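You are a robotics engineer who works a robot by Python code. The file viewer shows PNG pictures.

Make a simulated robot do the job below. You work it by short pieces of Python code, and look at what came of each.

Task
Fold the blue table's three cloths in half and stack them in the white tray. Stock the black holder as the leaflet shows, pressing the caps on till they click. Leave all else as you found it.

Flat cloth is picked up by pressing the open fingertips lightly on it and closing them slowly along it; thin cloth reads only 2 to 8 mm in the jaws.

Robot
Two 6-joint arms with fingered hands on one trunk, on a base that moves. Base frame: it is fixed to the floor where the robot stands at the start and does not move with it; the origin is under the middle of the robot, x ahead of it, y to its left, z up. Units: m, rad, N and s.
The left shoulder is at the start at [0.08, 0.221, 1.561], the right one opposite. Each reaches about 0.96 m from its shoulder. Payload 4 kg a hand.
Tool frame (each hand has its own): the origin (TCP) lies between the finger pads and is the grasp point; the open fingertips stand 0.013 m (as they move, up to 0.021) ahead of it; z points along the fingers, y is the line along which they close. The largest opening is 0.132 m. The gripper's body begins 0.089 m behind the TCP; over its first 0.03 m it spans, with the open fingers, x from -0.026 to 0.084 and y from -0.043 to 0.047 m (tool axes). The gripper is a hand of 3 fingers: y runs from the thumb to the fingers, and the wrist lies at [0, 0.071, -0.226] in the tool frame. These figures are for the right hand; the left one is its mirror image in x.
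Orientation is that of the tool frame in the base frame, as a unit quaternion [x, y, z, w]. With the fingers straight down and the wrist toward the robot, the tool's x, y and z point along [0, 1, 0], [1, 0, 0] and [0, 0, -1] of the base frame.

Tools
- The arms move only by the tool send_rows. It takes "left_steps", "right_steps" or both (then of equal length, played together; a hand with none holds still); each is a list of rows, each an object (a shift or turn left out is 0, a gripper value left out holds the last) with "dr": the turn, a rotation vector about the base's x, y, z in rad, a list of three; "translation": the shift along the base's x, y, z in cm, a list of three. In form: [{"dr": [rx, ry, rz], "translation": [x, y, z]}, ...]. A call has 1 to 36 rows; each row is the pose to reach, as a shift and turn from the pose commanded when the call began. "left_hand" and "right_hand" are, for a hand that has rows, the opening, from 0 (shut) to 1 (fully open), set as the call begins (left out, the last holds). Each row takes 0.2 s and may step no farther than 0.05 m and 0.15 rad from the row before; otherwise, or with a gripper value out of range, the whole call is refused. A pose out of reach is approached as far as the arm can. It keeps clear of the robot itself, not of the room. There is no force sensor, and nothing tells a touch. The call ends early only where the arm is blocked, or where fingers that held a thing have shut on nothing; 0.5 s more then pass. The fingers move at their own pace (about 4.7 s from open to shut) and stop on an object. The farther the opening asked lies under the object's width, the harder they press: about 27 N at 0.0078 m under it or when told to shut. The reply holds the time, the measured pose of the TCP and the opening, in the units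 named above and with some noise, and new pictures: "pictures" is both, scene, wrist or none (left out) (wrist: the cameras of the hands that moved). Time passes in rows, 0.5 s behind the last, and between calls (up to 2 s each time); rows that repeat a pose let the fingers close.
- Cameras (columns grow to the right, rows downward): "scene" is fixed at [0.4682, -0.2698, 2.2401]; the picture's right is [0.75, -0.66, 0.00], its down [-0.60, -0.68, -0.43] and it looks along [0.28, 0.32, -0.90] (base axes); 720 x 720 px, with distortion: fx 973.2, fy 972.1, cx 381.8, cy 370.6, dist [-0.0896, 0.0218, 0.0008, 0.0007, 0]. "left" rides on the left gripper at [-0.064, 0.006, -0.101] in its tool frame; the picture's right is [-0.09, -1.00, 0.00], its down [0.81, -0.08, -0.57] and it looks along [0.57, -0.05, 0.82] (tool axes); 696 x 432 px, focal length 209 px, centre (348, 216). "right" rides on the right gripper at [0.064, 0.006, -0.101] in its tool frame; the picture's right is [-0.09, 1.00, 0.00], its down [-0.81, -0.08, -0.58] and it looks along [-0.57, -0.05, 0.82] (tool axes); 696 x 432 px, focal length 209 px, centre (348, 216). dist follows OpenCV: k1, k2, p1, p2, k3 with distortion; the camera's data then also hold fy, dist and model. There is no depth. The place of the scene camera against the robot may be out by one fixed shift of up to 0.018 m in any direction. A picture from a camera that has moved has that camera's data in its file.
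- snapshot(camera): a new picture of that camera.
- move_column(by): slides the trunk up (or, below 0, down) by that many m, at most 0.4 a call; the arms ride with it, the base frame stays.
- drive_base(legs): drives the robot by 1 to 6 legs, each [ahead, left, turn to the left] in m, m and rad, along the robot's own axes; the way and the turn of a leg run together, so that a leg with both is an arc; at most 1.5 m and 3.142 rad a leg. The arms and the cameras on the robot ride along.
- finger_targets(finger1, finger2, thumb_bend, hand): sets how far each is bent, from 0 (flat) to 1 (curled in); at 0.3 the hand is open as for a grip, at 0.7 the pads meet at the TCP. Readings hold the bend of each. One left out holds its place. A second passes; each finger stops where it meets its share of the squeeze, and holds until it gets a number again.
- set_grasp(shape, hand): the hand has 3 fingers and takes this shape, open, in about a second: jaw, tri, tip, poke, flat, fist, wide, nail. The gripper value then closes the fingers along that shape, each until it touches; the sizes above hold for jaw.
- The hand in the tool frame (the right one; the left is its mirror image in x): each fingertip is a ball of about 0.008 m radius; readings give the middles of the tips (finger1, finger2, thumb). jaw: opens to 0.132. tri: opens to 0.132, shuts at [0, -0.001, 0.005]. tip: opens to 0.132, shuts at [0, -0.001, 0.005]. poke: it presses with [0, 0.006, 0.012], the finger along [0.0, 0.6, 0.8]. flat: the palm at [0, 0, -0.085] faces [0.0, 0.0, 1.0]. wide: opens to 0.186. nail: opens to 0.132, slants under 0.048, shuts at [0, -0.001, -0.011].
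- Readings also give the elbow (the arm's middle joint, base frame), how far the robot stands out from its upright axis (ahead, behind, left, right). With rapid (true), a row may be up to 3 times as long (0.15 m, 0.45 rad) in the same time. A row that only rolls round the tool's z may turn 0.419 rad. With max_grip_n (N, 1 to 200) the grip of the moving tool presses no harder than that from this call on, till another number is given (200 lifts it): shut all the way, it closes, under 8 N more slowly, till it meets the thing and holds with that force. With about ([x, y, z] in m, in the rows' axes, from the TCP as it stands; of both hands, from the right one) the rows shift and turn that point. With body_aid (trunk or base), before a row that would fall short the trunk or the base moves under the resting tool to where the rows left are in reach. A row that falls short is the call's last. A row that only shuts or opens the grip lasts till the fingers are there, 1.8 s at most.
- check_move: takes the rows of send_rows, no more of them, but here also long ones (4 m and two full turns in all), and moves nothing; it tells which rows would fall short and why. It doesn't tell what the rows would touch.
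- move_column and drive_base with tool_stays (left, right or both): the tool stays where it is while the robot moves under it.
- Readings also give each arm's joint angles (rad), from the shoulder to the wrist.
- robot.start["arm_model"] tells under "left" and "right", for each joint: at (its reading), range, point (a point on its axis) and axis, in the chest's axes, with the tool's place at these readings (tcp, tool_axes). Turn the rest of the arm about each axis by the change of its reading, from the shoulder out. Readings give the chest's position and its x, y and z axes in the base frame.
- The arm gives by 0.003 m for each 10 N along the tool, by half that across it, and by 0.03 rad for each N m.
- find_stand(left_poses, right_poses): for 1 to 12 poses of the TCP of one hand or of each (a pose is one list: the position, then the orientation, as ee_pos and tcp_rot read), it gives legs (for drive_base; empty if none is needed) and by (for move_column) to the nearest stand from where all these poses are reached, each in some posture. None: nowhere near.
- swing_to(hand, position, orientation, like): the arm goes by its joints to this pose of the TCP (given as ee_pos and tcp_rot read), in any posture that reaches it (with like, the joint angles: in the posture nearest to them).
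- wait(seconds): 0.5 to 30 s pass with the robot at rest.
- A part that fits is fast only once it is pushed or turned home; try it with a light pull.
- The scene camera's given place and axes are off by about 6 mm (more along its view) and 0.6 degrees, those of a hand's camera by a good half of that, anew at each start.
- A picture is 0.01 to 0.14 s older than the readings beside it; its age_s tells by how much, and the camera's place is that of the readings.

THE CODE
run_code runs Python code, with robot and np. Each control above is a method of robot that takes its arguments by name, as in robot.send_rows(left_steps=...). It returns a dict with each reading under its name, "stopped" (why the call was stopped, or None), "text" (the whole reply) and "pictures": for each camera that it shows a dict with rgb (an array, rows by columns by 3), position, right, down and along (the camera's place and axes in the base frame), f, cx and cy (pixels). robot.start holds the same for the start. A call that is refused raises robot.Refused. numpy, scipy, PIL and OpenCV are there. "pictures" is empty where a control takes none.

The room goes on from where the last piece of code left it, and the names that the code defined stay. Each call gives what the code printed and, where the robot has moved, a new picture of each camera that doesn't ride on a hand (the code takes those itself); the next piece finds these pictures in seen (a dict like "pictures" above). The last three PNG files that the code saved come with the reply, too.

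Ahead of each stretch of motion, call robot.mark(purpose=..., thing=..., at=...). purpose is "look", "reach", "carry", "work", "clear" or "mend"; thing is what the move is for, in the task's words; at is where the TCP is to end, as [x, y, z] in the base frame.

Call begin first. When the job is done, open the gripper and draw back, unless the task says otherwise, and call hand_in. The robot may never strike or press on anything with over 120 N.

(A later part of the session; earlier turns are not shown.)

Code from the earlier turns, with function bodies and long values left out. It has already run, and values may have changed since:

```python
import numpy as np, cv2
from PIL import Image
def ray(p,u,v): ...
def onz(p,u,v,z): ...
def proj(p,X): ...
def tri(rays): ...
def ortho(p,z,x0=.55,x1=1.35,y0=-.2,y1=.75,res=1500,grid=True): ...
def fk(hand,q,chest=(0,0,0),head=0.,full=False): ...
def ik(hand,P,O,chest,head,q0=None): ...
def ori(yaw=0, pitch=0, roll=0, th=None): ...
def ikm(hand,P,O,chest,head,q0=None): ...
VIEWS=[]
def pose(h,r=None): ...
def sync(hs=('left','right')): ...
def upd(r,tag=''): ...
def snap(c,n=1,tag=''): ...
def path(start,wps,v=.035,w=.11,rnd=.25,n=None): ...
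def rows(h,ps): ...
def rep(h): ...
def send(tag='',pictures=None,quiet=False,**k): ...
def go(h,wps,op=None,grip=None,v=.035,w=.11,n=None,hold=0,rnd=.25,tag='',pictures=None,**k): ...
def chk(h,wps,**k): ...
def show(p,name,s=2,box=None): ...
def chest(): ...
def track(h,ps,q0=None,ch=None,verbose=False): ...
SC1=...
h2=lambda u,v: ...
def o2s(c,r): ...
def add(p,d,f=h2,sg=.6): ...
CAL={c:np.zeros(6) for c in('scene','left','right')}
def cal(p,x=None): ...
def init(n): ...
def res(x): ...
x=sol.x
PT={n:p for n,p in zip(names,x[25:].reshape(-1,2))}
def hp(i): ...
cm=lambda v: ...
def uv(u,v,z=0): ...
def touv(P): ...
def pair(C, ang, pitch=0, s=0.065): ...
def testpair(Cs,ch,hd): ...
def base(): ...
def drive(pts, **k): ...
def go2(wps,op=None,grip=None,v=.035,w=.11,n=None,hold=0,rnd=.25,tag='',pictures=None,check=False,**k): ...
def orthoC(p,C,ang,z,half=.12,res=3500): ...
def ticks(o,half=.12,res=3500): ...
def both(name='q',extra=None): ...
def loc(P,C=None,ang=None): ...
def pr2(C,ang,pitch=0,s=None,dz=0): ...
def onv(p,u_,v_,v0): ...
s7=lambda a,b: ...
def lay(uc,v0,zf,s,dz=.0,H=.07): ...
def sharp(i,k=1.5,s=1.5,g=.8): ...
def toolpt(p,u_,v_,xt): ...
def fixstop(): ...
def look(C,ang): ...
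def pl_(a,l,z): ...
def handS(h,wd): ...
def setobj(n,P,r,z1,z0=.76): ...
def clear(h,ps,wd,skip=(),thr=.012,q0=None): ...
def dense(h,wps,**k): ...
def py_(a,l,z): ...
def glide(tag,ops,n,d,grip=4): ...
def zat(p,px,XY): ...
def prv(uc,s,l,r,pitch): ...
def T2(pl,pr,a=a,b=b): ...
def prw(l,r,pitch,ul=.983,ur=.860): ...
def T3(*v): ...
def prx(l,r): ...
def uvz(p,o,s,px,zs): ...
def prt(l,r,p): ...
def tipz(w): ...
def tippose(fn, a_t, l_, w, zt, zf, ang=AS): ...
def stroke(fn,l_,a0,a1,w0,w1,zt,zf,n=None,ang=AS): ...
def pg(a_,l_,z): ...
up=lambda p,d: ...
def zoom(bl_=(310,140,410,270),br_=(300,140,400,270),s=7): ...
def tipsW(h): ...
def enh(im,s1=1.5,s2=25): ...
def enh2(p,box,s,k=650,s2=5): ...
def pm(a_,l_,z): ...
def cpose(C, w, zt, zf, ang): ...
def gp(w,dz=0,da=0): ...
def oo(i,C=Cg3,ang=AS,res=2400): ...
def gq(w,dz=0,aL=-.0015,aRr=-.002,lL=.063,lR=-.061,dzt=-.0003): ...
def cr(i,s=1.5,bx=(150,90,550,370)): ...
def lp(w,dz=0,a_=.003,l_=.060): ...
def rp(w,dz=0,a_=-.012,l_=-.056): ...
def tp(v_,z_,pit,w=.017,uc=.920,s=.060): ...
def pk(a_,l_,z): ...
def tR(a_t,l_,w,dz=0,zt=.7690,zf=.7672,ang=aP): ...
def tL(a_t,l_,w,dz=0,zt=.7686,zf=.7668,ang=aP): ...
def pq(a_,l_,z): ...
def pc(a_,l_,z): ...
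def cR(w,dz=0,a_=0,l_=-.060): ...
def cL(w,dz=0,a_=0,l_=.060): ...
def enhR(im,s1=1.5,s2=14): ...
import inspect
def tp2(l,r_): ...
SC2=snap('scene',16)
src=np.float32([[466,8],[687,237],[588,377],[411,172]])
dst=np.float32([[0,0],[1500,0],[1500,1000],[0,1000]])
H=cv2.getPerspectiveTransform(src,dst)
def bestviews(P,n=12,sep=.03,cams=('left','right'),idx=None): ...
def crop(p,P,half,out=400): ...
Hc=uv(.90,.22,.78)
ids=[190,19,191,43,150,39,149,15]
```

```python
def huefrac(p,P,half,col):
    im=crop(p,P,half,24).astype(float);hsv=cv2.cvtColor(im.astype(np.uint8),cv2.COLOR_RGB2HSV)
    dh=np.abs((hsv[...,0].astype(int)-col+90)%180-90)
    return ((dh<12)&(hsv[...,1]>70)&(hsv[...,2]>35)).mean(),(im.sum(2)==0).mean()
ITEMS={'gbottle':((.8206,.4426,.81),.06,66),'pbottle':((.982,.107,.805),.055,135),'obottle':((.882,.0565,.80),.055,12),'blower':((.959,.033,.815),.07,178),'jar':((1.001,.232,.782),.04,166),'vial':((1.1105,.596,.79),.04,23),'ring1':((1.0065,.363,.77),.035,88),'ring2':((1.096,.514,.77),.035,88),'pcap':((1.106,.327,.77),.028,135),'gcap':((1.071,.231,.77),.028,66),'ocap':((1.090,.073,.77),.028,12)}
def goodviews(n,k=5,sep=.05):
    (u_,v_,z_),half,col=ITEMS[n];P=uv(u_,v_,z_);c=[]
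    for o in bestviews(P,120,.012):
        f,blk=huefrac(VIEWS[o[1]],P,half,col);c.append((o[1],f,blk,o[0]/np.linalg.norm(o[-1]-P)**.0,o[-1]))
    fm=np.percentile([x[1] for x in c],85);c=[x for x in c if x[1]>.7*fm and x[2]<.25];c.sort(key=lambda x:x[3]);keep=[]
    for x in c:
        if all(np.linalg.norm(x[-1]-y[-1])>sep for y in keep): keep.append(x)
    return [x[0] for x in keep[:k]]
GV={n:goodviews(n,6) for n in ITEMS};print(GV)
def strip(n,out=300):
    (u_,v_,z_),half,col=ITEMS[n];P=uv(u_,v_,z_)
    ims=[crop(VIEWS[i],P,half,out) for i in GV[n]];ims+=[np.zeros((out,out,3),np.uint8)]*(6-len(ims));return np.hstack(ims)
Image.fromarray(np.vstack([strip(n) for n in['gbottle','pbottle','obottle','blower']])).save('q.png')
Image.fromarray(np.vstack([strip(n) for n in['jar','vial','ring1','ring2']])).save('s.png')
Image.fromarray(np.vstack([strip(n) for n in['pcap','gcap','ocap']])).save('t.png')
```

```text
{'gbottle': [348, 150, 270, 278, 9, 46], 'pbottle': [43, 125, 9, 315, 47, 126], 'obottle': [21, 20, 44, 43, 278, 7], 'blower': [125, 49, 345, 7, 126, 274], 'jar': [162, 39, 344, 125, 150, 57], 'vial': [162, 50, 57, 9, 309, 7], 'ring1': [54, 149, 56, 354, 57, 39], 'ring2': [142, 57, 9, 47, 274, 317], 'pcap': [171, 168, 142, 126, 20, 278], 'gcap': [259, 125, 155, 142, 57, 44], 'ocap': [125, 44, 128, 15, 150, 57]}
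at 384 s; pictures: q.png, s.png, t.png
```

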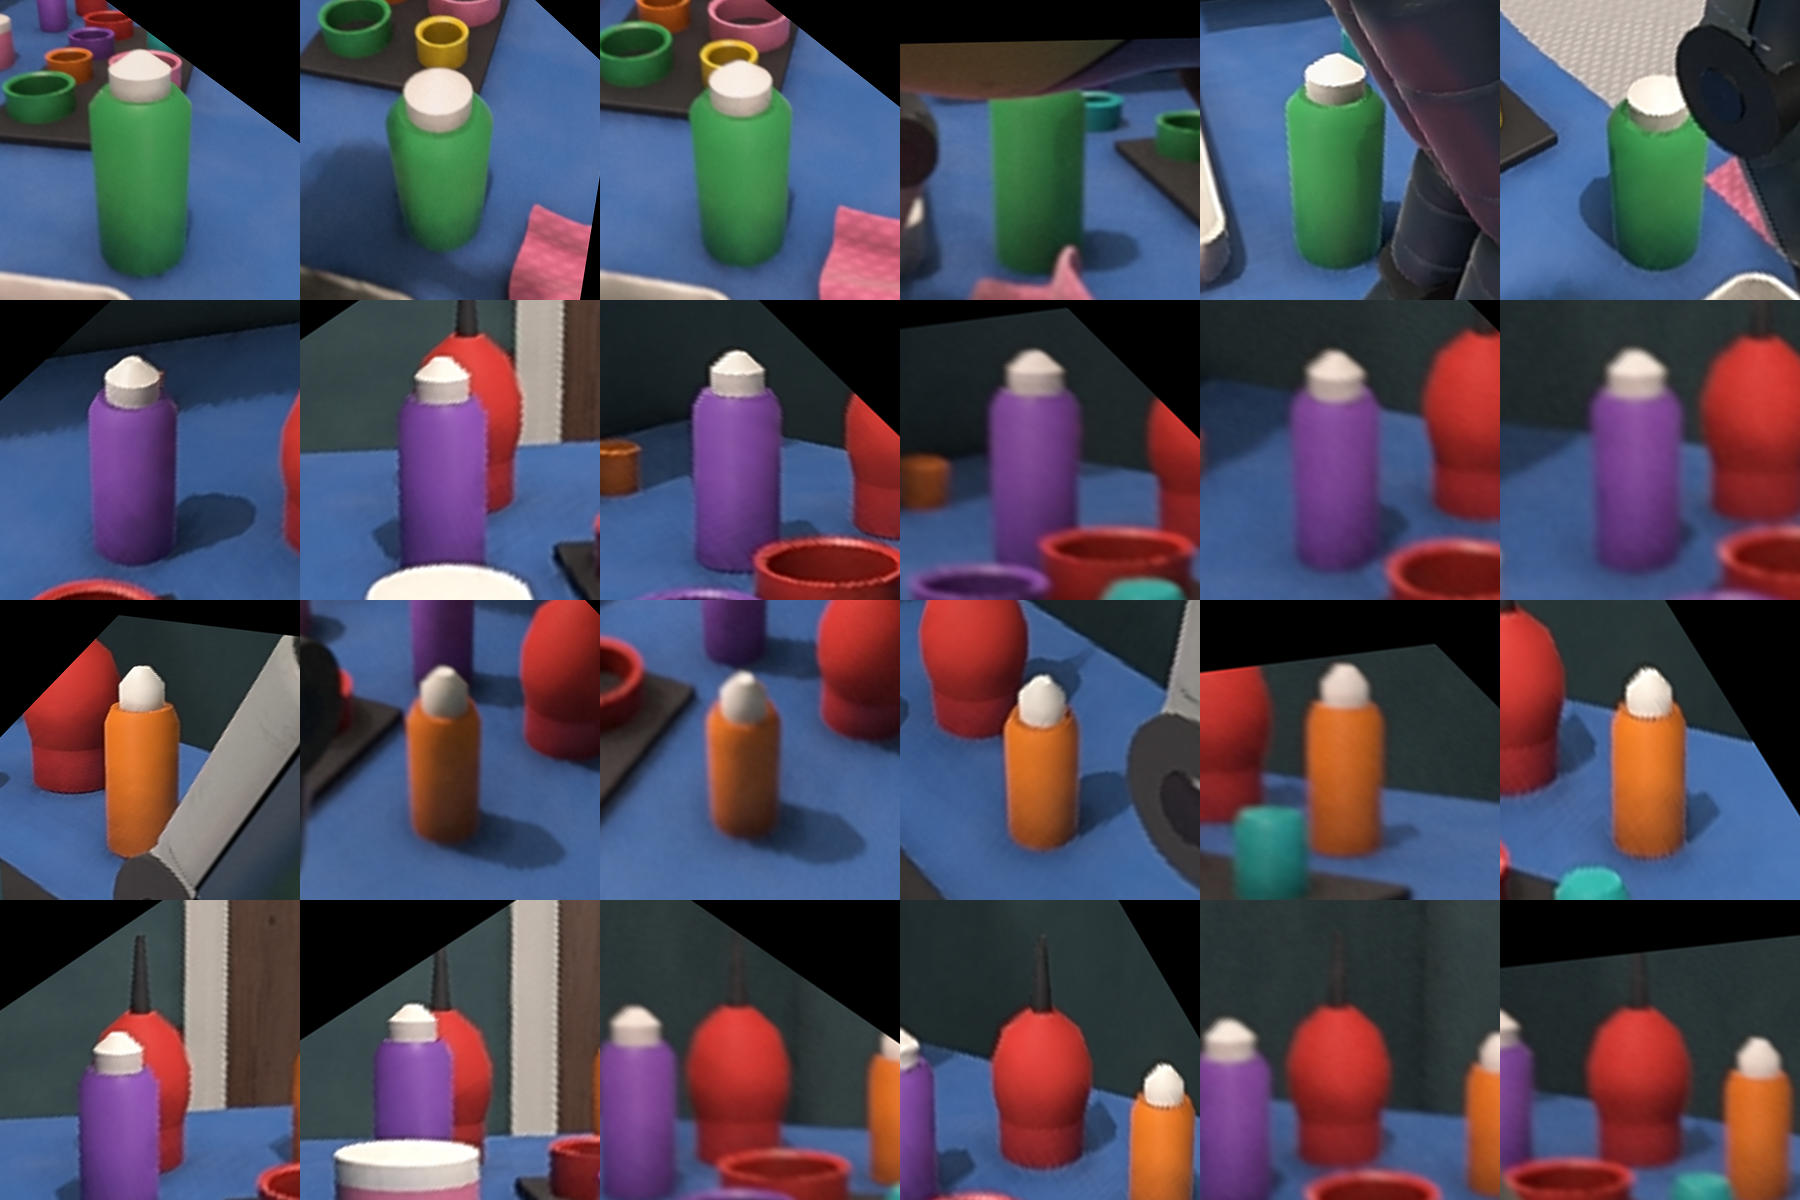

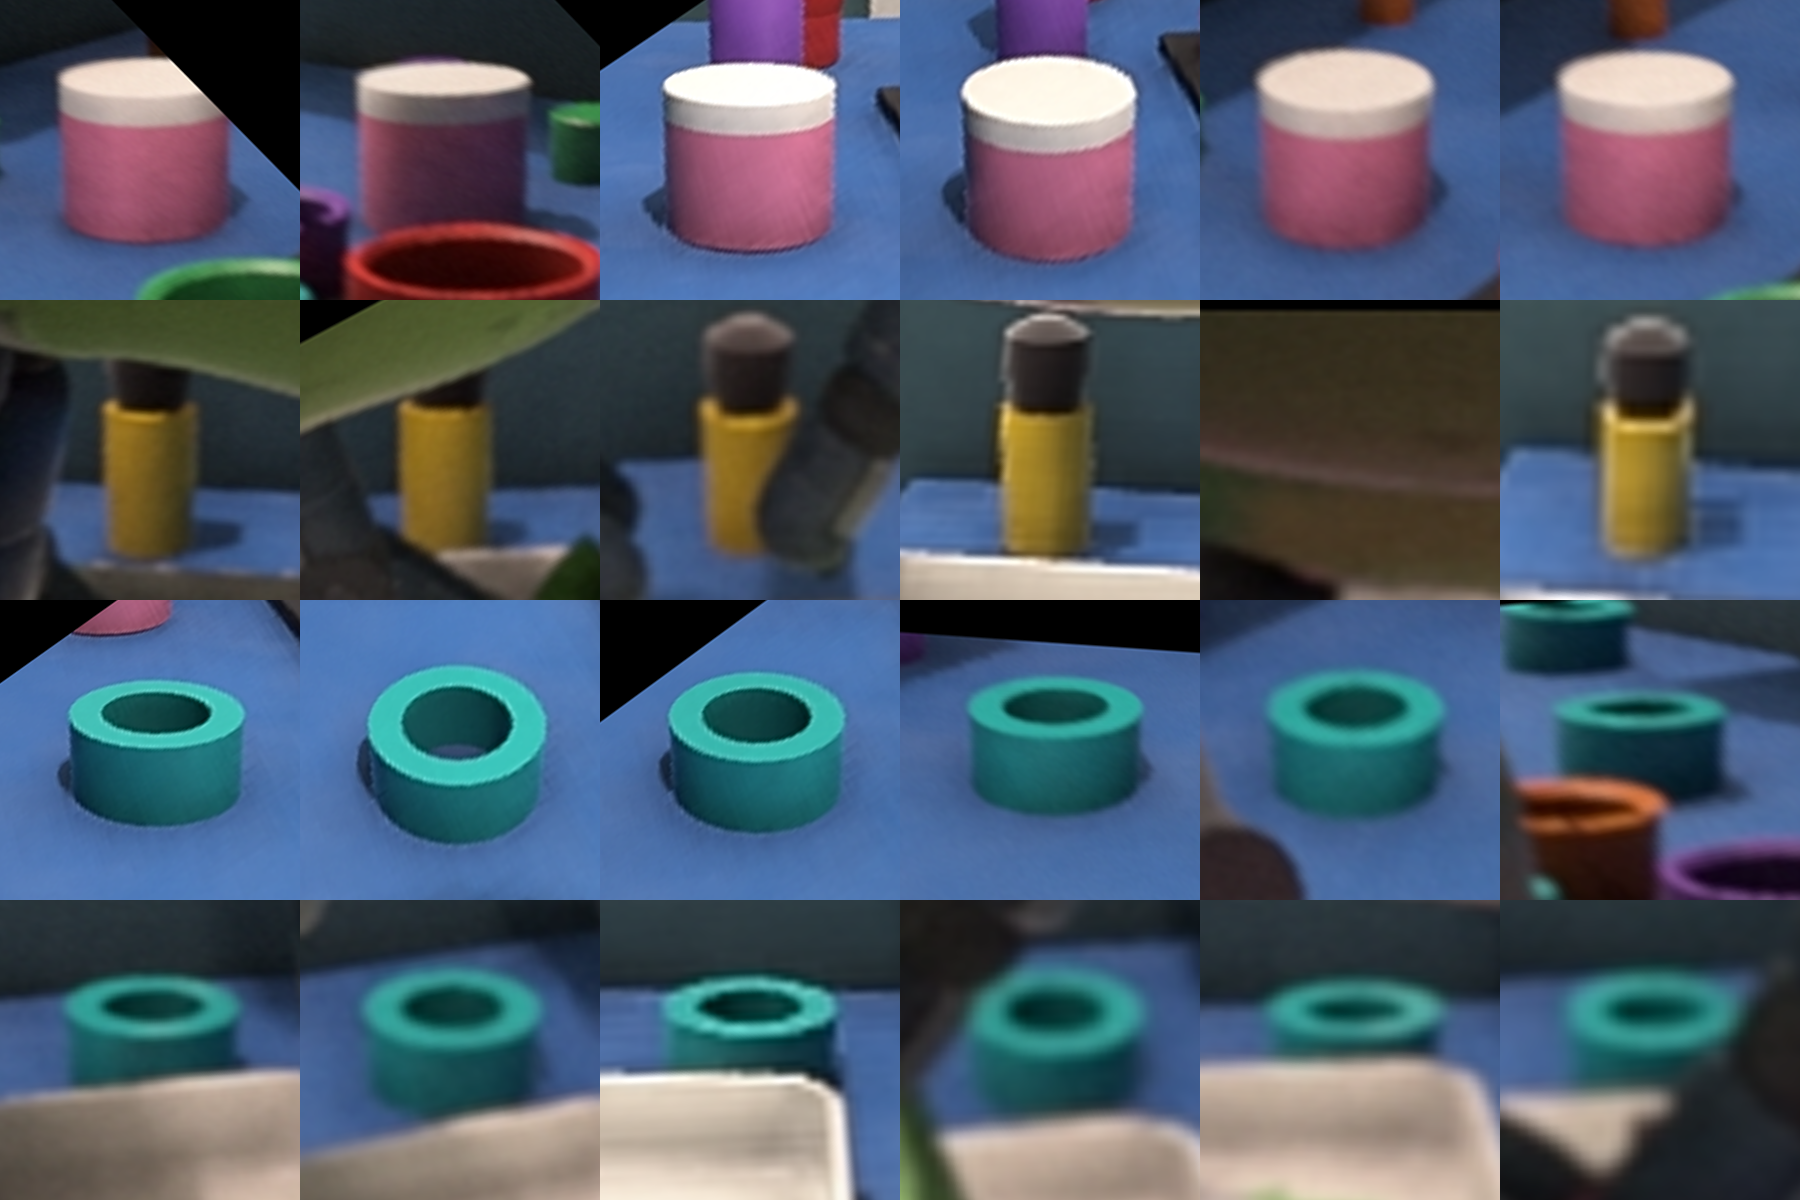

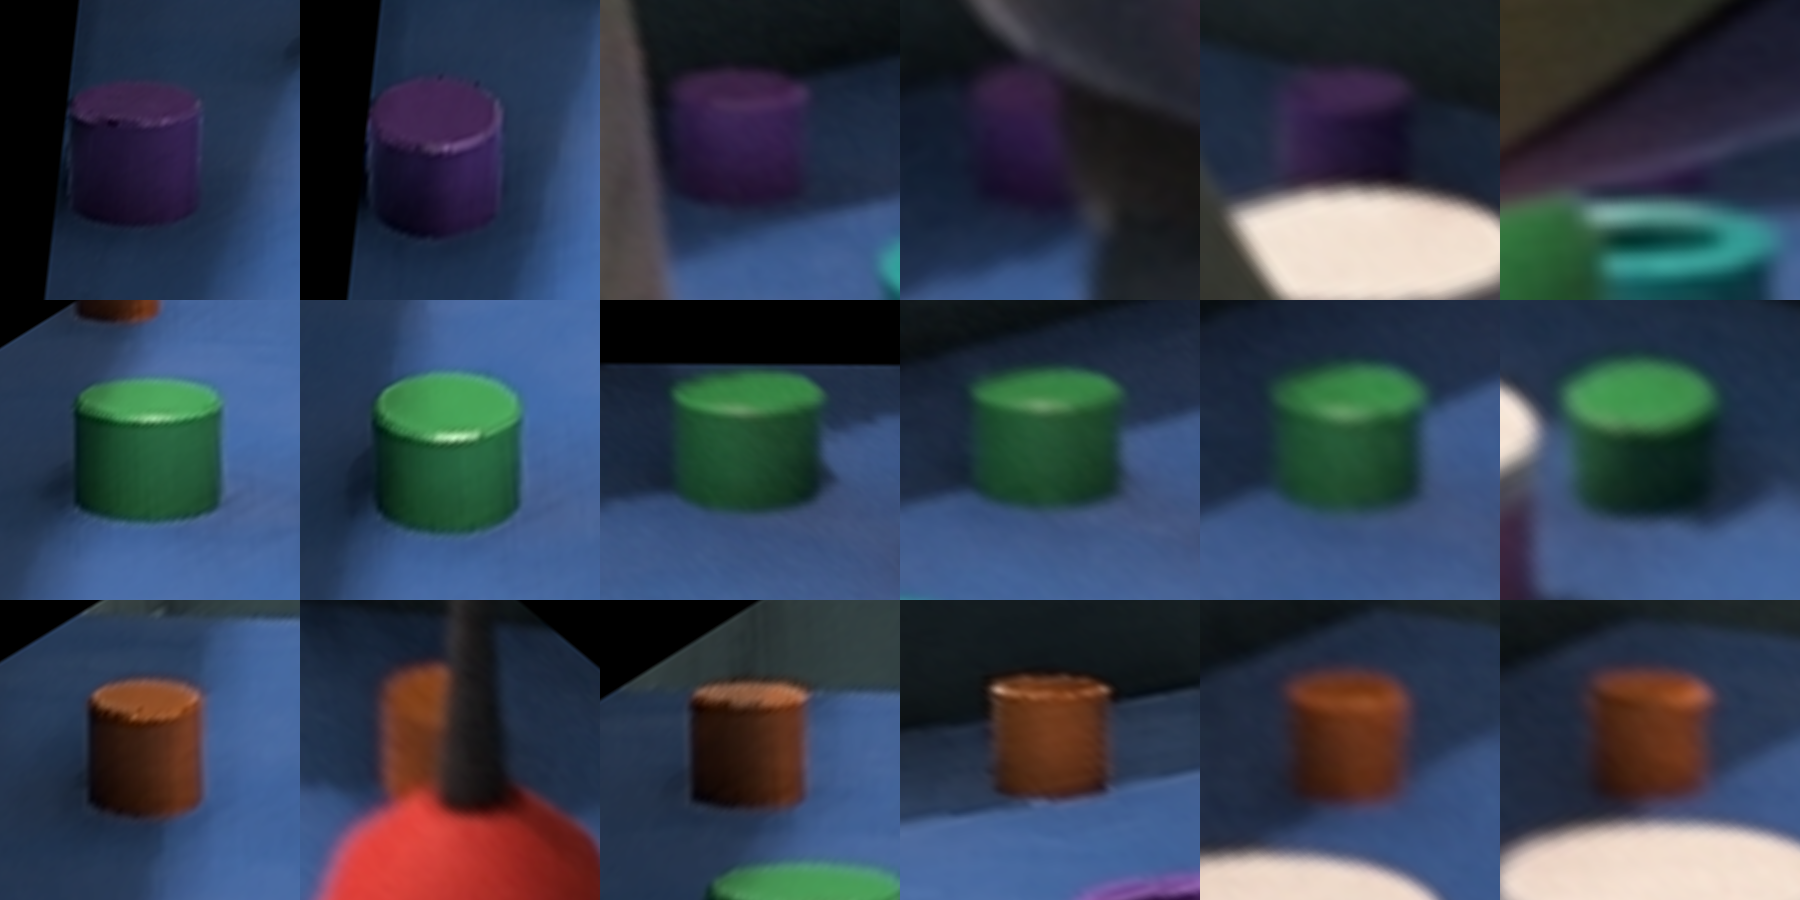

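```python
from scipy.spatial import ConvexHull
from scipy.optimize import least_squares
from scipy.ndimage import map_coordinates
import scipy.sparse as sp
ZT,ZP=.7605,.7665
def scuv(px,z): return touv(onz(cal(SC2),290+px[0]/4.5-.5,280+px[1]/4.5-.5,z))
MOD={}
def mk(n,c,pars,parts): MOD[n]={'p':dict(u=float(c[0]),v=float(c[1]),**pars),'parts':parts}
sockp=lambda col:[(col,lambda p,g:[(p['R'],g['zp']),(p['R'],p['zt'])])]
for n,px,R_,col in [('gsock',(519,388),.0235,66),('osock',(614,513),.018,12),('psock',(713,644),.0205,135),('rsock',(816,778),.026,178),('ysock',(371,463),.017,23),('ksock',(466,591),.0275,166)]:
    mk(n,scuv(px,.784),dict(R=R_,zt=.784),sockp(col))
for n,px in[('peg1',(580,733)),('peg2',(680,867))]:
    mk(n,scuv(px,.792),dict(R=.011,z1=.788,Rt=.0095,zt=.792),[(88,lambda p,g:[(p['R'],g['zp']),(p['R'],p['z1']),(p['Rt'],p['zt'])])])
def bot(col): return [(col,lambda p,g:[(p['R'],g['zt']),(p['R'],p['z1']),(p['R2'],p['z2'])]),('w',lambda p,g:[(p['Rn'],p['z2']),(p['Rn'],p['z3']),(.003,p['z4'])])]
mk('gbottle',(.8195,.4426),dict(R=.019,z1=.829,R2=.0155,z2=.836,Rn=.0115,z3=.845,z4=.852),bot(66))
mk('pbottle',(.982,.1085),dict(R=.0155,z1=.82,R2=.0125,z2=.827,Rn=.010,z3=.835,z4=.842),bot(135))
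mk('obottle',(.882,.058),dict(R=.0133,z1=.814,R2=.0105,z2=.819,Rn=.0085,z3=.828,z4=.835),bot(12))
mk('blower',(.959,.035),dict(Rf=.020,z1=.779,Ra=.0235,Rb=.0235,Rc=.019,Rd=.009,z2=.835),[(178,lambda p,g:[(p['Rf'],g['zt']),(p['Rf'],p['z1'])]),(178,lambda p,g:[(p['Rf'],p['z1']),(p['Ra'],.793),(p['Rb'],.807),(p['Rc'],.822),(p['Rd'],p['z2'])])])
mk('jar',(1.001,.233),dict(R=.0228,z1=.793,zt=.801),[(166,lambda p,g:[(p['R'],g['zt']),(p['R'],p['z1'])]),('w',lambda p,g:[(p['R'],p['z1']),(p['R'],p['zt'])])])
mk('vial',(1.1105,.596),dict(R=.012,z1=.80),[(23,lambda p,g:[(p['R'],g['zt']),(p['R'],p['z1'])])])
for n,c in[('ring1',(1.005,.363)),('ring2',(1.096,.514))]:
    mk(n,c,dict(R=.020,zt=.780),[(88,lambda p,g:[(p['R'],g['zt']),(p['R'],p['zt'])])])
for n,c,R_,col in[('pcap',(1.108,.327),.0122,138),('gcap',(1.071,.232),.0136,66),('ocap',(1.091,.074),.0105,12)]:
    mk(n,c,dict(R=R_,zt=.781),[(col,lambda p,g:[(p['R'],g['zt']),(p['R'],p['zt']-.001),(p['R']-.001,p['zt'])])])
GL={'zt':ZT,'zp':ZP}
NA=48;ANG=np.arange(NA)*2*np.pi/NA;CS=np.stack([np.cos(ANG),np.sin(ANG)],1)
def rings(rz,c,T=None):
    rz=np.array(rz);X=np.concatenate([c[None,None,:2]+rz[:,0,None,None]*CS[None],np.repeat(rz[:,1,None,None],NA,1)],2).reshape(-1,3)
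    return X
def ishue(c,col):
    hsv=cv2.cvtColor(np.clip(c,0,255).astype(np.uint8).reshape(-1,1,3),cv2.COLOR_RGB2HSV)[:,0].astype(int)
    if col=='w': return (hsv[:,1]<50)&(hsv[:,2]>105)
    return (np.abs((hsv[:,0]-col+90)%180-90)<(9 if col in(88,23,12) else 13))&(hsv[:,1]>(70 if col==166 else 90))&(hsv[:,2]>28)
def edges(q,X,col,rng=2.5,step=2.):
    if ((X-q['position'])@q['along']).min()<.02: return None
    w=proj(q,X);H_,W_=q['rgb'].shape[:2]
    if w[:,0].max()<0 or w[:,1].max()<0 or w[:,0].min()>W_ or w[:,1].min()>H_: return None
    hv=ConvexHull(w).vertices;P0=w[hv];P1=np.roll(P0,-1,0);L=np.linalg.norm(P1-P0,axis=1);cs=np.r_[0,np.cumsum(L)]
    if cs[-1]<25: return None
    s=np.arange(0,cs[-1],max(step,cs[-1]/60));k=np.searchsorted(cs,s,'right')-1;t=(s-cs[k])/L[k]
    i0,i1=hv[k],np.roll(hv,-1)[k];pt=proj(q,X[i0]*(1-t[:,None])+X[i1]*t[:,None]);d=(P1-P0)[k]/L[k,None];nm=np.stack([d[:,1],-d[:,0]],1)
    nm*=np.sign(((pt-w.mean(0))*nm).sum(1))[:,None]
    o=np.arange(-rng-2.5,rng+2.51,.25);S=pt[:,None]+o[None,:,None]*nm[:,None]
    ok=(S[...,0].min(1)>1)&(S[...,1].min(1)>1)&(S[...,0].max(1)<W_-2)&(S[...,1].max(1)<H_-2)
    C=np.stack([map_coordinates(q['rgb'][...,c].astype(float),[S[...,1],S[...,0]],order=1,mode='nearest') for c in range(3)],-1)
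    F=np.sqrt(C+4);F=F-.6*F.mean(-1,keepdims=True)
    G=np.linalg.norm(F[:,4:]-F[:,:-4],axis=-1);og=o[2:-2];Gw=G*np.exp(-.5*(og/(rng))**2)*(np.abs(og)<=rng)
    j=Gw.argmax(1)+2;e=np.zeros(len(s));m=np.arange(len(s))
    ci=C[m,np.clip(j-8,0,None)];co=C[m,np.clip(j+8,0,len(o)-1)]
    ok&=ishue(ci,col)&~ishue(co,col)&(np.linalg.norm(ci-co,axis=1)>22)
    for a_ in np.nonzero(ok)[0]:
        lo,hi=max(j[a_]-8,0),min(j[a_]+8,len(o)-1);dc=ci[a_]-co[a_];dc=dc-.6*dc.mean();tt=np.clip((C[a_,lo:hi+1]-co[a_])@dc/((ci[a_]-co[a_])@dc),0,1)
        e[a_]=o[lo]+(tt[1:]+tt[:-1]).sum()/2*.25
    if ok.sum()<6: return None
    return dict(i0=i0[ok],i1=i1[ok],t=t[ok],nm=nm[ok],pt=(pt+e[:,None]*nm)[ok],e=e[ok],frac=ok.mean())
def partX(n,k,p=None,g=None):
    p=p or MOD[n]['p'];return rings(MOD[n]['parts'][k][1](p,g or GL),uv(p['u'],p['v'],0))
def overlay(q,P,half,out=400,names=None):
    # draws model rings on the picture, cropped round P
    w=proj(q,P)[0];s_=q['f']*half/((P-q['position'])@q['along']);sc_=out/(2*s_)
    M=np.float32([[sc_,0,out/2-w[0]*sc_],[0,sc_,out/2-w[1]*sc_]]);im=cv2.warpAffine(np.ascontiguousarray(q['rgb']),M,(out,out),flags=cv2.INTER_CUBIC)
    for n in names or MOD:
        for k in range(len(MOD[n]['parts'])):
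            X=partX(n,k)
            if ((X-q['position'])@q['along']).min()<.02: continue
            z=proj(q,X)*sc_+M[:,2];z=z[ConvexHull(z).vertices]
            if np.abs(z).max()<1e4: cv2.polylines(im,[(z*16).astype(np.int32)],True,(255,255,0),1,cv2.LINE_AA,4)
    return im
Image.fromarray(np.hstack([overlay(cal(SC2),uv(.96,.22,.78),.24,800),overlay(cal(VIEWS[149]),uv(.93,.27,.78),.22,800)])).save('q.png')
```

```text
at 384 s; pictures: q.png
```

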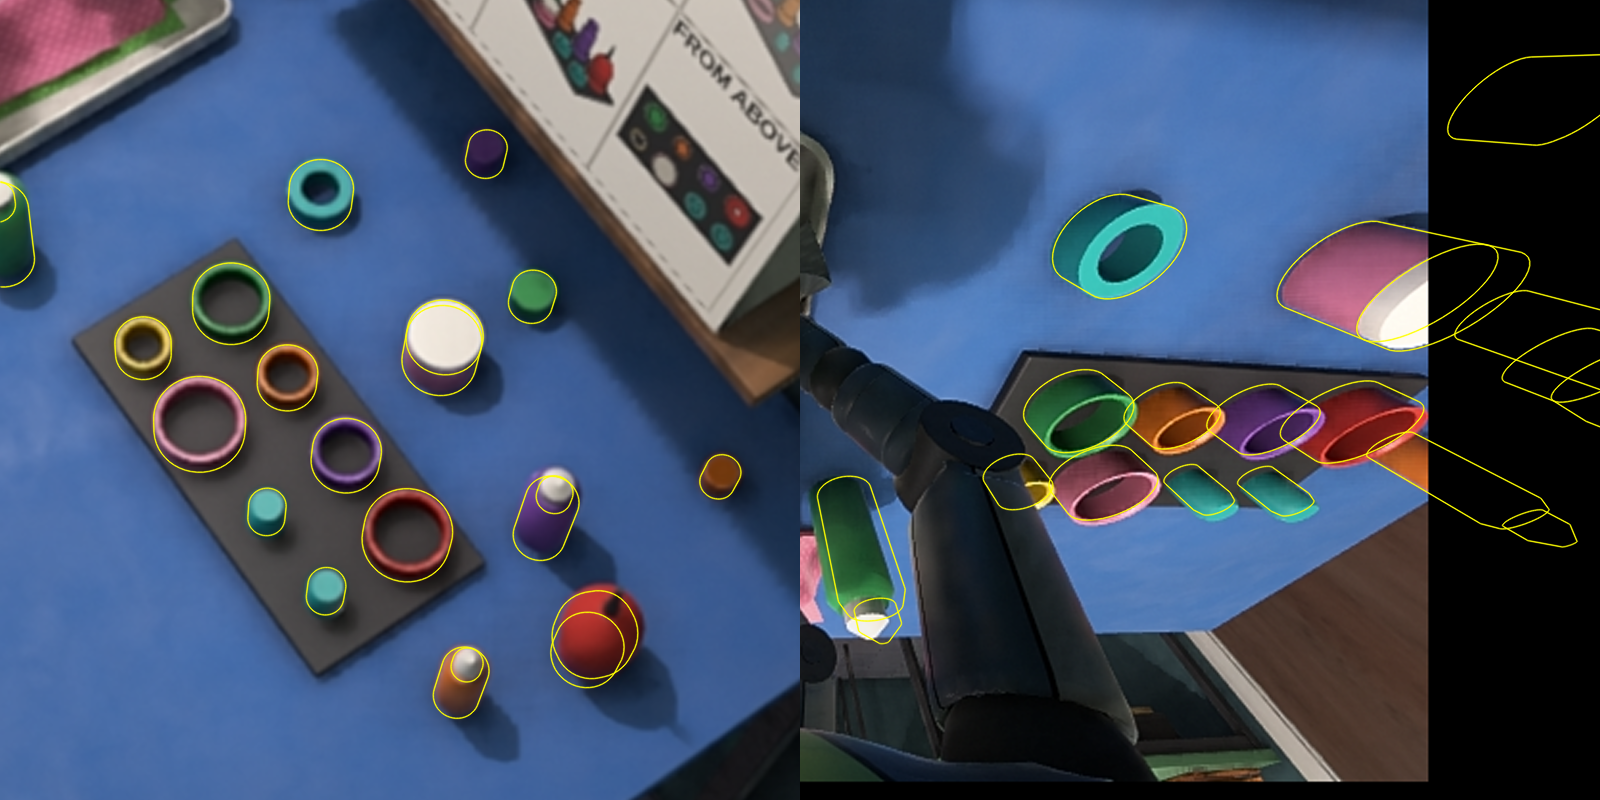

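```python
def pickviews(sep=.025):
    keep=[]
    for i,p in enumerate(VIEWS):
        if p['cam']=='scene' or i<5: continue
        if all(VIEWS[j]['cam']!=p['cam'] or np.linalg.norm(np.array(p['position'])-VIEWS[j]['position'])>sep or np.dot(p['along'],VIEWS[j]['along'])<.98 for j in keep): keep.append(i)
    return keep
VI=pickviews(.035);print(len(VI))
isc=[i for i,p in enumerate(VIEWS) if p is SC2][0]
def collect(n,qs,rng):
    out=[]
    for vi,q in qs.items():
        for k,(col,f) in enumerate(MOD[n]['parts']):
            e=edges(q,partX(n,k),col,rng)
            if e and e['frac']>.2: out.append((vi,k,e))
    return out
def eres(q,X,e): return ((proj(q,X[e['i0']]*(1-e['t'][:,None])+X[e['i1']]*e['t'][:,None])-e['pt'])*e['nm']).sum(1)
def fitobj(n,qs,rng,keys=None,verbose=False):
    ob=collect(n,qs,rng);p=MOD[n]['p'];keys=keys or list(p);x0=np.array([p[k] for k in keys])
    if not ob: print(n,'no edges');return
    def f(x):
        pp=dict(p);pp.update(zip(keys,x));Xs=[partX(n,k,pp) for k in range(len(MOD[n]['parts']))]
        return np.concatenate([eres(qs[vi],Xs[k],e)*(2 if qs[vi]['cam']=='scene' else 1) for vi,k,e in ob]+[(x-x0)/.004])
    s_=least_squares(f,x0,loss='cauchy',f_scale=.6,x_scale=.001);p.update(zip(keys,map(float,s_.x)))
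    if verbose: print(n,{k:round(v,4) for k,v in p.items()},'views',len({o[0] for o in ob}),'med',np.median(np.abs(s_.fun)).round(2))
    return ob
import time;t0=time.time()
QS={i:cal(VIEWS[i]) for i in VI+[isc]}
for n in MOD:
    fitobj(n,QS,4);fitobj(n,QS,3);fitobj(n,QS,2,verbose=True)
print(time.time()-t0)
```

```text
61
Traceback (most recent call last):
  File "code213", line 29, in <module>
    fitobj(n,QS,4);fitobj(n,QS,3);fitobj(n,QS,2,verbose=True)
                   ~~~~~~^^^^^^^^
  File "code213", line 18, in fitobj
    ob=collect(n,qs,rng);p=MOD[n]['p'];keys=keys or list(p);x0=np.array([p[k] for k in keys])
  File "code213", line 13, in collect
    e=edges(q,partX(n,k),col,rng)
  File "code212", line 40, in edges
    s=np.arange(0,cs[-1],max(step,cs[-1]/60));k=np.searchsorted(cs,s,'right')-1;t=(s-cs[k])/L[k]
                                                                                            ~^^^
IndexError: index 50 is out of bounds for axis 0 with size 50
at 384 s; pictures: none, as the robot has not moved
```

```python
src_=inspect.getsource(edges).replace("s=np.arange(0,cs[-1],","s=np.arange(0,cs[-1]-1e-3,").replace("q['rgb'][...,c].astype(float)","q['rgb'][...,c]").replace("order=1,mode='nearest')","order=1,mode='nearest',output=float)")
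exec(src_);EDGES_SRC=src_
t0=time.time()
for n in MOD:
    fitobj(n,QS,4);fitobj(n,QS,3);fitobj(n,QS,2,verbose=True)
print(time.time()-t0)
```

```text
gsock {'u': 0.9145, 'v': 0.3288, 'R': 0.022, 'zt': 0.7843} views 24 med 0.86
osock {'u': 0.9132, 'v': 0.2707, 'R': 0.0164, 'zt': 0.7887} views 33 med 0.75
psock {'u': 0.9126, 'v': 0.2101, 'R': 0.0196, 'zt': 0.7851} views 30 med 0.78
rsock {'u': 0.9124, 'v': 0.1486, 'R': 0.0234, 'zt': 0.7888} views 32 med 0.61
ysock {'u': 0.8526, 'v': 0.3372, 'R': 0.0152, 'zt': 0.7885} views 33 med 0.77
ksock {'u': 0.8525, 'v': 0.2774, 'R': 0.0261, 'zt': 0.7885} views 43 med 0.65
peg1 {'u': 0.8519, 'v': 0.207, 'R': 0.0108, 'z1': 0.7919, 'Rt': 0.0081, 'zt': 0.7965} views 43 med 0.65
peg2 {'u': 0.8512, 'v': 0.1468, 'R': 0.0108, 'z1': 0.7928, 'Rt': 0.0081, 'zt': 0.7963} views 34 med 0.59
gbottle {'u': 0.8229, 'v': 0.4481, 'R': 0.0187, 'z1': 0.8323, 'R2': 0.0146, 'z2': 0.8378, 'Rn': 0.0109, 'z3': 0.8466, 'z4': 0.8519} views 34 med 0.6
pbottle {'u': 0.9851, 'v': 0.1118, 'R': 0.0157, 'z1': 0.8231, 'R2': 0.0123, 'z2': 0.8269, 'Rn': 0.0098, 'z3': 0.8355, 'z4': 0.8416} views 26 med 0.44
obottle {'u': 0.8827, 'v': 0.0591, 'R': 0.0132, 'z1': 0.8127, 'R2': 0.0117, 'z2': 0.8165, 'Rn': 0.0084, 'z3': 0.8254, 'z4': 0.832} views 28 med 0.44
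blower {'u': 0.9636, 'v': 0.0357, 'Rf': 0.0193, 'z1': 0.7766, 'Ra': 0.0227, 'Rb': 0.0238, 'Rc': 0.0198, 'Rd': 0.0096, 'z2': 0.8325} views 28 med 0.54
jar {'u': 1.0014, 'v': 0.233, 'R': 0.0222, 'z1': 0.7938, 'zt': 0.8026} views 26 med 0.4
vial {'u': 1.1114, 'v': 0.5968, 'R': 0.0115, 'z1': 0.7969} views 14 med 0.48
ring1 {'u': 1.005, 'v': 0.3638, 'R': 0.0198, 'zt': 0.7801} views 27 med 0.4
ring2 {'u': 1.0964, 'v': 0.5135, 'R': 0.0189, 'zt': 0.782} views 15 med 0.4
pcap {'u': 1.1079, 'v': 0.3299, 'R': 0.0119, 'zt': 0.781} views 15 med 0.34
gcap {'u': 1.0709, 'v': 0.2322, 'R': 0.0132, 'zt': 0.7819} views 19 med 0.38
ocap {'u': 1.0902, 'v': 0.0734, 'R': 0.0102, 'zt': 0.7827} views 22 med 0.29
7.26762318611145
at 384 s; pictures: none, as the robot has not moved
```

```python
A_=SC1['rgb'].astype(float);B_=SC2['rgb'].astype(float)
box=(250,170,620,540)
mix=np.stack([A_[...,0],B_[...,1],B_[...,2]],-1)
g1=A_.mean(2);g2=B_.mean(2);g2*=g1.mean()/g2.mean()
show(np.clip(128+2.5*(B_*A_.mean()/B_.mean()-A_),0,255).astype(np.uint8),'q',3,box)
import copy
MOD0=copy.deepcopy({n:MOD[n]['p'] for n in MOD})
for n in MOD:
    o=[]
    for S_ in (SC1,SC2):
        MOD[n]['p'].update(MOD0[n]);q={0:cal(S_)};fitobj(n,q,3,['u','v']);fitobj(n,q,2,['u','v']);o.append(np.array([MOD[n]['p']['u'],MOD[n]['p']['v']]))
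    MOD[n]['p'].update(MOD0[n]);print(n,((o[1]-o[0])*1000).round(1),((o[1]-[MOD0[n]['u'],MOD0[n]['v']])*1000).round(1))
```

```text
gsock no edges
gsock no edges
gsock [0.2 0.4] [0.3 0.5]
osock [-0.2 -0.3] [ 1.9 -0.1]
psock [-0.1 -0. ] [1.9 0.1]
rsock [-0.  -0.1] [2.3 1.1]
ysock [ 0.1 -0.1] [1.4 0.5]
ksock [ 0.1 -0. ] [1.  0.1]
peg1 [0.  0.1] [-0.   0.3]
peg2 [-0.1  0.2] [-0.   0.2]
gbottle [-1.3 -2.3] [-0.5  0.3]
pbottle [-0.  -0.1] [1.1 0. ]
obottle [-0.  -0.1] [ 1. -0.]
blower [-0. -0.] [ 0.  -0.3]
jar [0. 0.] [-0.   0.4]
vial [ 0.4 -0.5] [0.1 0.8]
ring1 [-0. -0.] [-0.2 -0.2]
ring2 [-0.2  0.1] [-1.4  0.3]
pcap [-0.1 -0.2] [-1.1 -1. ]
gcap [ 0.  -0.1] [-0. -0.]
ocap [0.1 0.1] [0.3 0.9]
at 384 s; pictures: q.png
```

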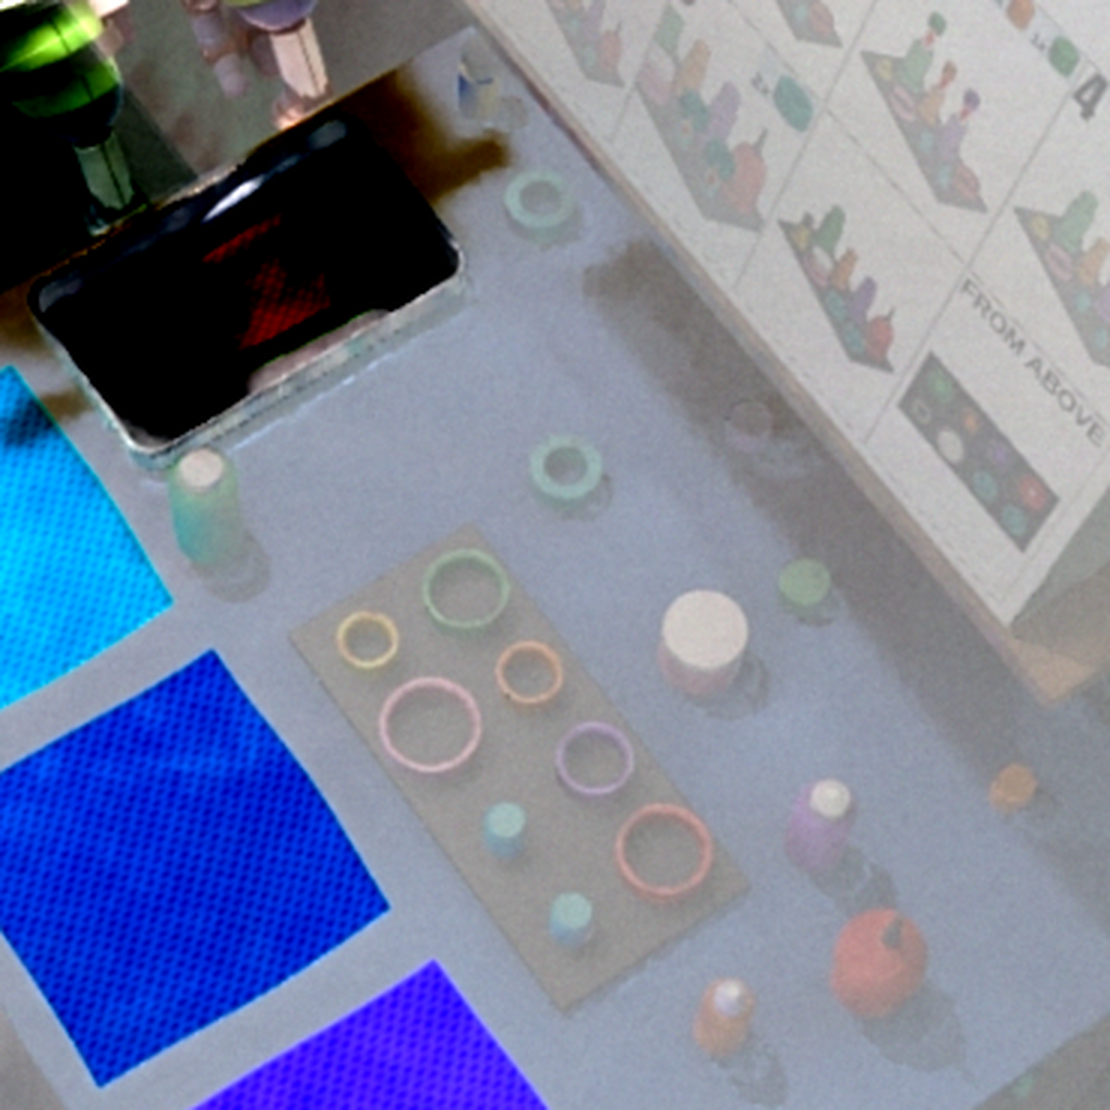

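```python
def hsvat(q,P):
    w=proj(q,P)[0].round().astype(int);c=q['rgb'][w[1]-1:w[1]+2,w[0]-1:w[0]+2].reshape(-1,3).mean(0)
    return cv2.cvtColor(c.astype(np.uint8).reshape(1,1,3),cv2.COLOR_RGB2HSV)[0,0].tolist()
for n in ITEMS:
    p=MOD[n]['p'];P=uv(p['u'],p['v'],.772 if n[:4] in('ring','pcap','gcap','ocap') else .78)
    print(n,MOD[n]['parts'][0][0],[hsvat(cal(VIEWS[i]),P) for i in GV[n][:4]+[isc]])
Image.fromarray(np.vstack([np.hstack([overlay(cal(VIEWS[i]),uv(.885,.27,.78),.11,500) for i in ii]) for ii in([190,149,150],[43,9,isc])])).save('q.png')
```

```text
gbottle 66 [[66, 141, 121], [65, 141, 128], [66, 139, 130], [65, 137, 84], [75, 165, 68]]
pbottle 135 [[137, 144, 122], [136, 141, 143], [137, 136, 133], [140, 139, 112], [134, 148, 93]]
obottle 12 [[12, 204, 180], [10, 170, 81], [10, 179, 94], [12, 204, 179], [11, 167, 125]]
blower 178 [[139, 134, 170], [138, 137, 155], [1, 193, 135], [1, 191, 140], [1, 193, 145]]
jar 166 [[171, 120, 172], [163, 119, 71], [168, 113, 185], [168, 108, 168], [18, 22, 237]]
vial 23 [[21, 187, 105], [21, 188, 130], [21, 198, 134], [23, 188, 144], [26, 151, 66]]
ring1 88 [[88, 164, 198], [101, 153, 90], [88, 170, 147], [91, 188, 114], [109, 147, 59]]
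ring2 88 [[89, 168, 94], [88, 172, 144], [89, 180, 115], [88, 172, 129], [108, 141, 74]]
pcap 138 [[130, 151, 59], [138, 109, 91], [133, 143, 75], [134, 157, 65], [136, 145, 72]]
gcap 66 [[72, 155, 97], [68, 120, 113], [70, 147, 80], [70, 146, 84], [66, 135, 140]]
ocap 12 [[10, 175, 64], [4, 77, 53], [9, 175, 51], [10, 187, 108], [13, 223, 113]]
at 384 s; pictures: q.png
```

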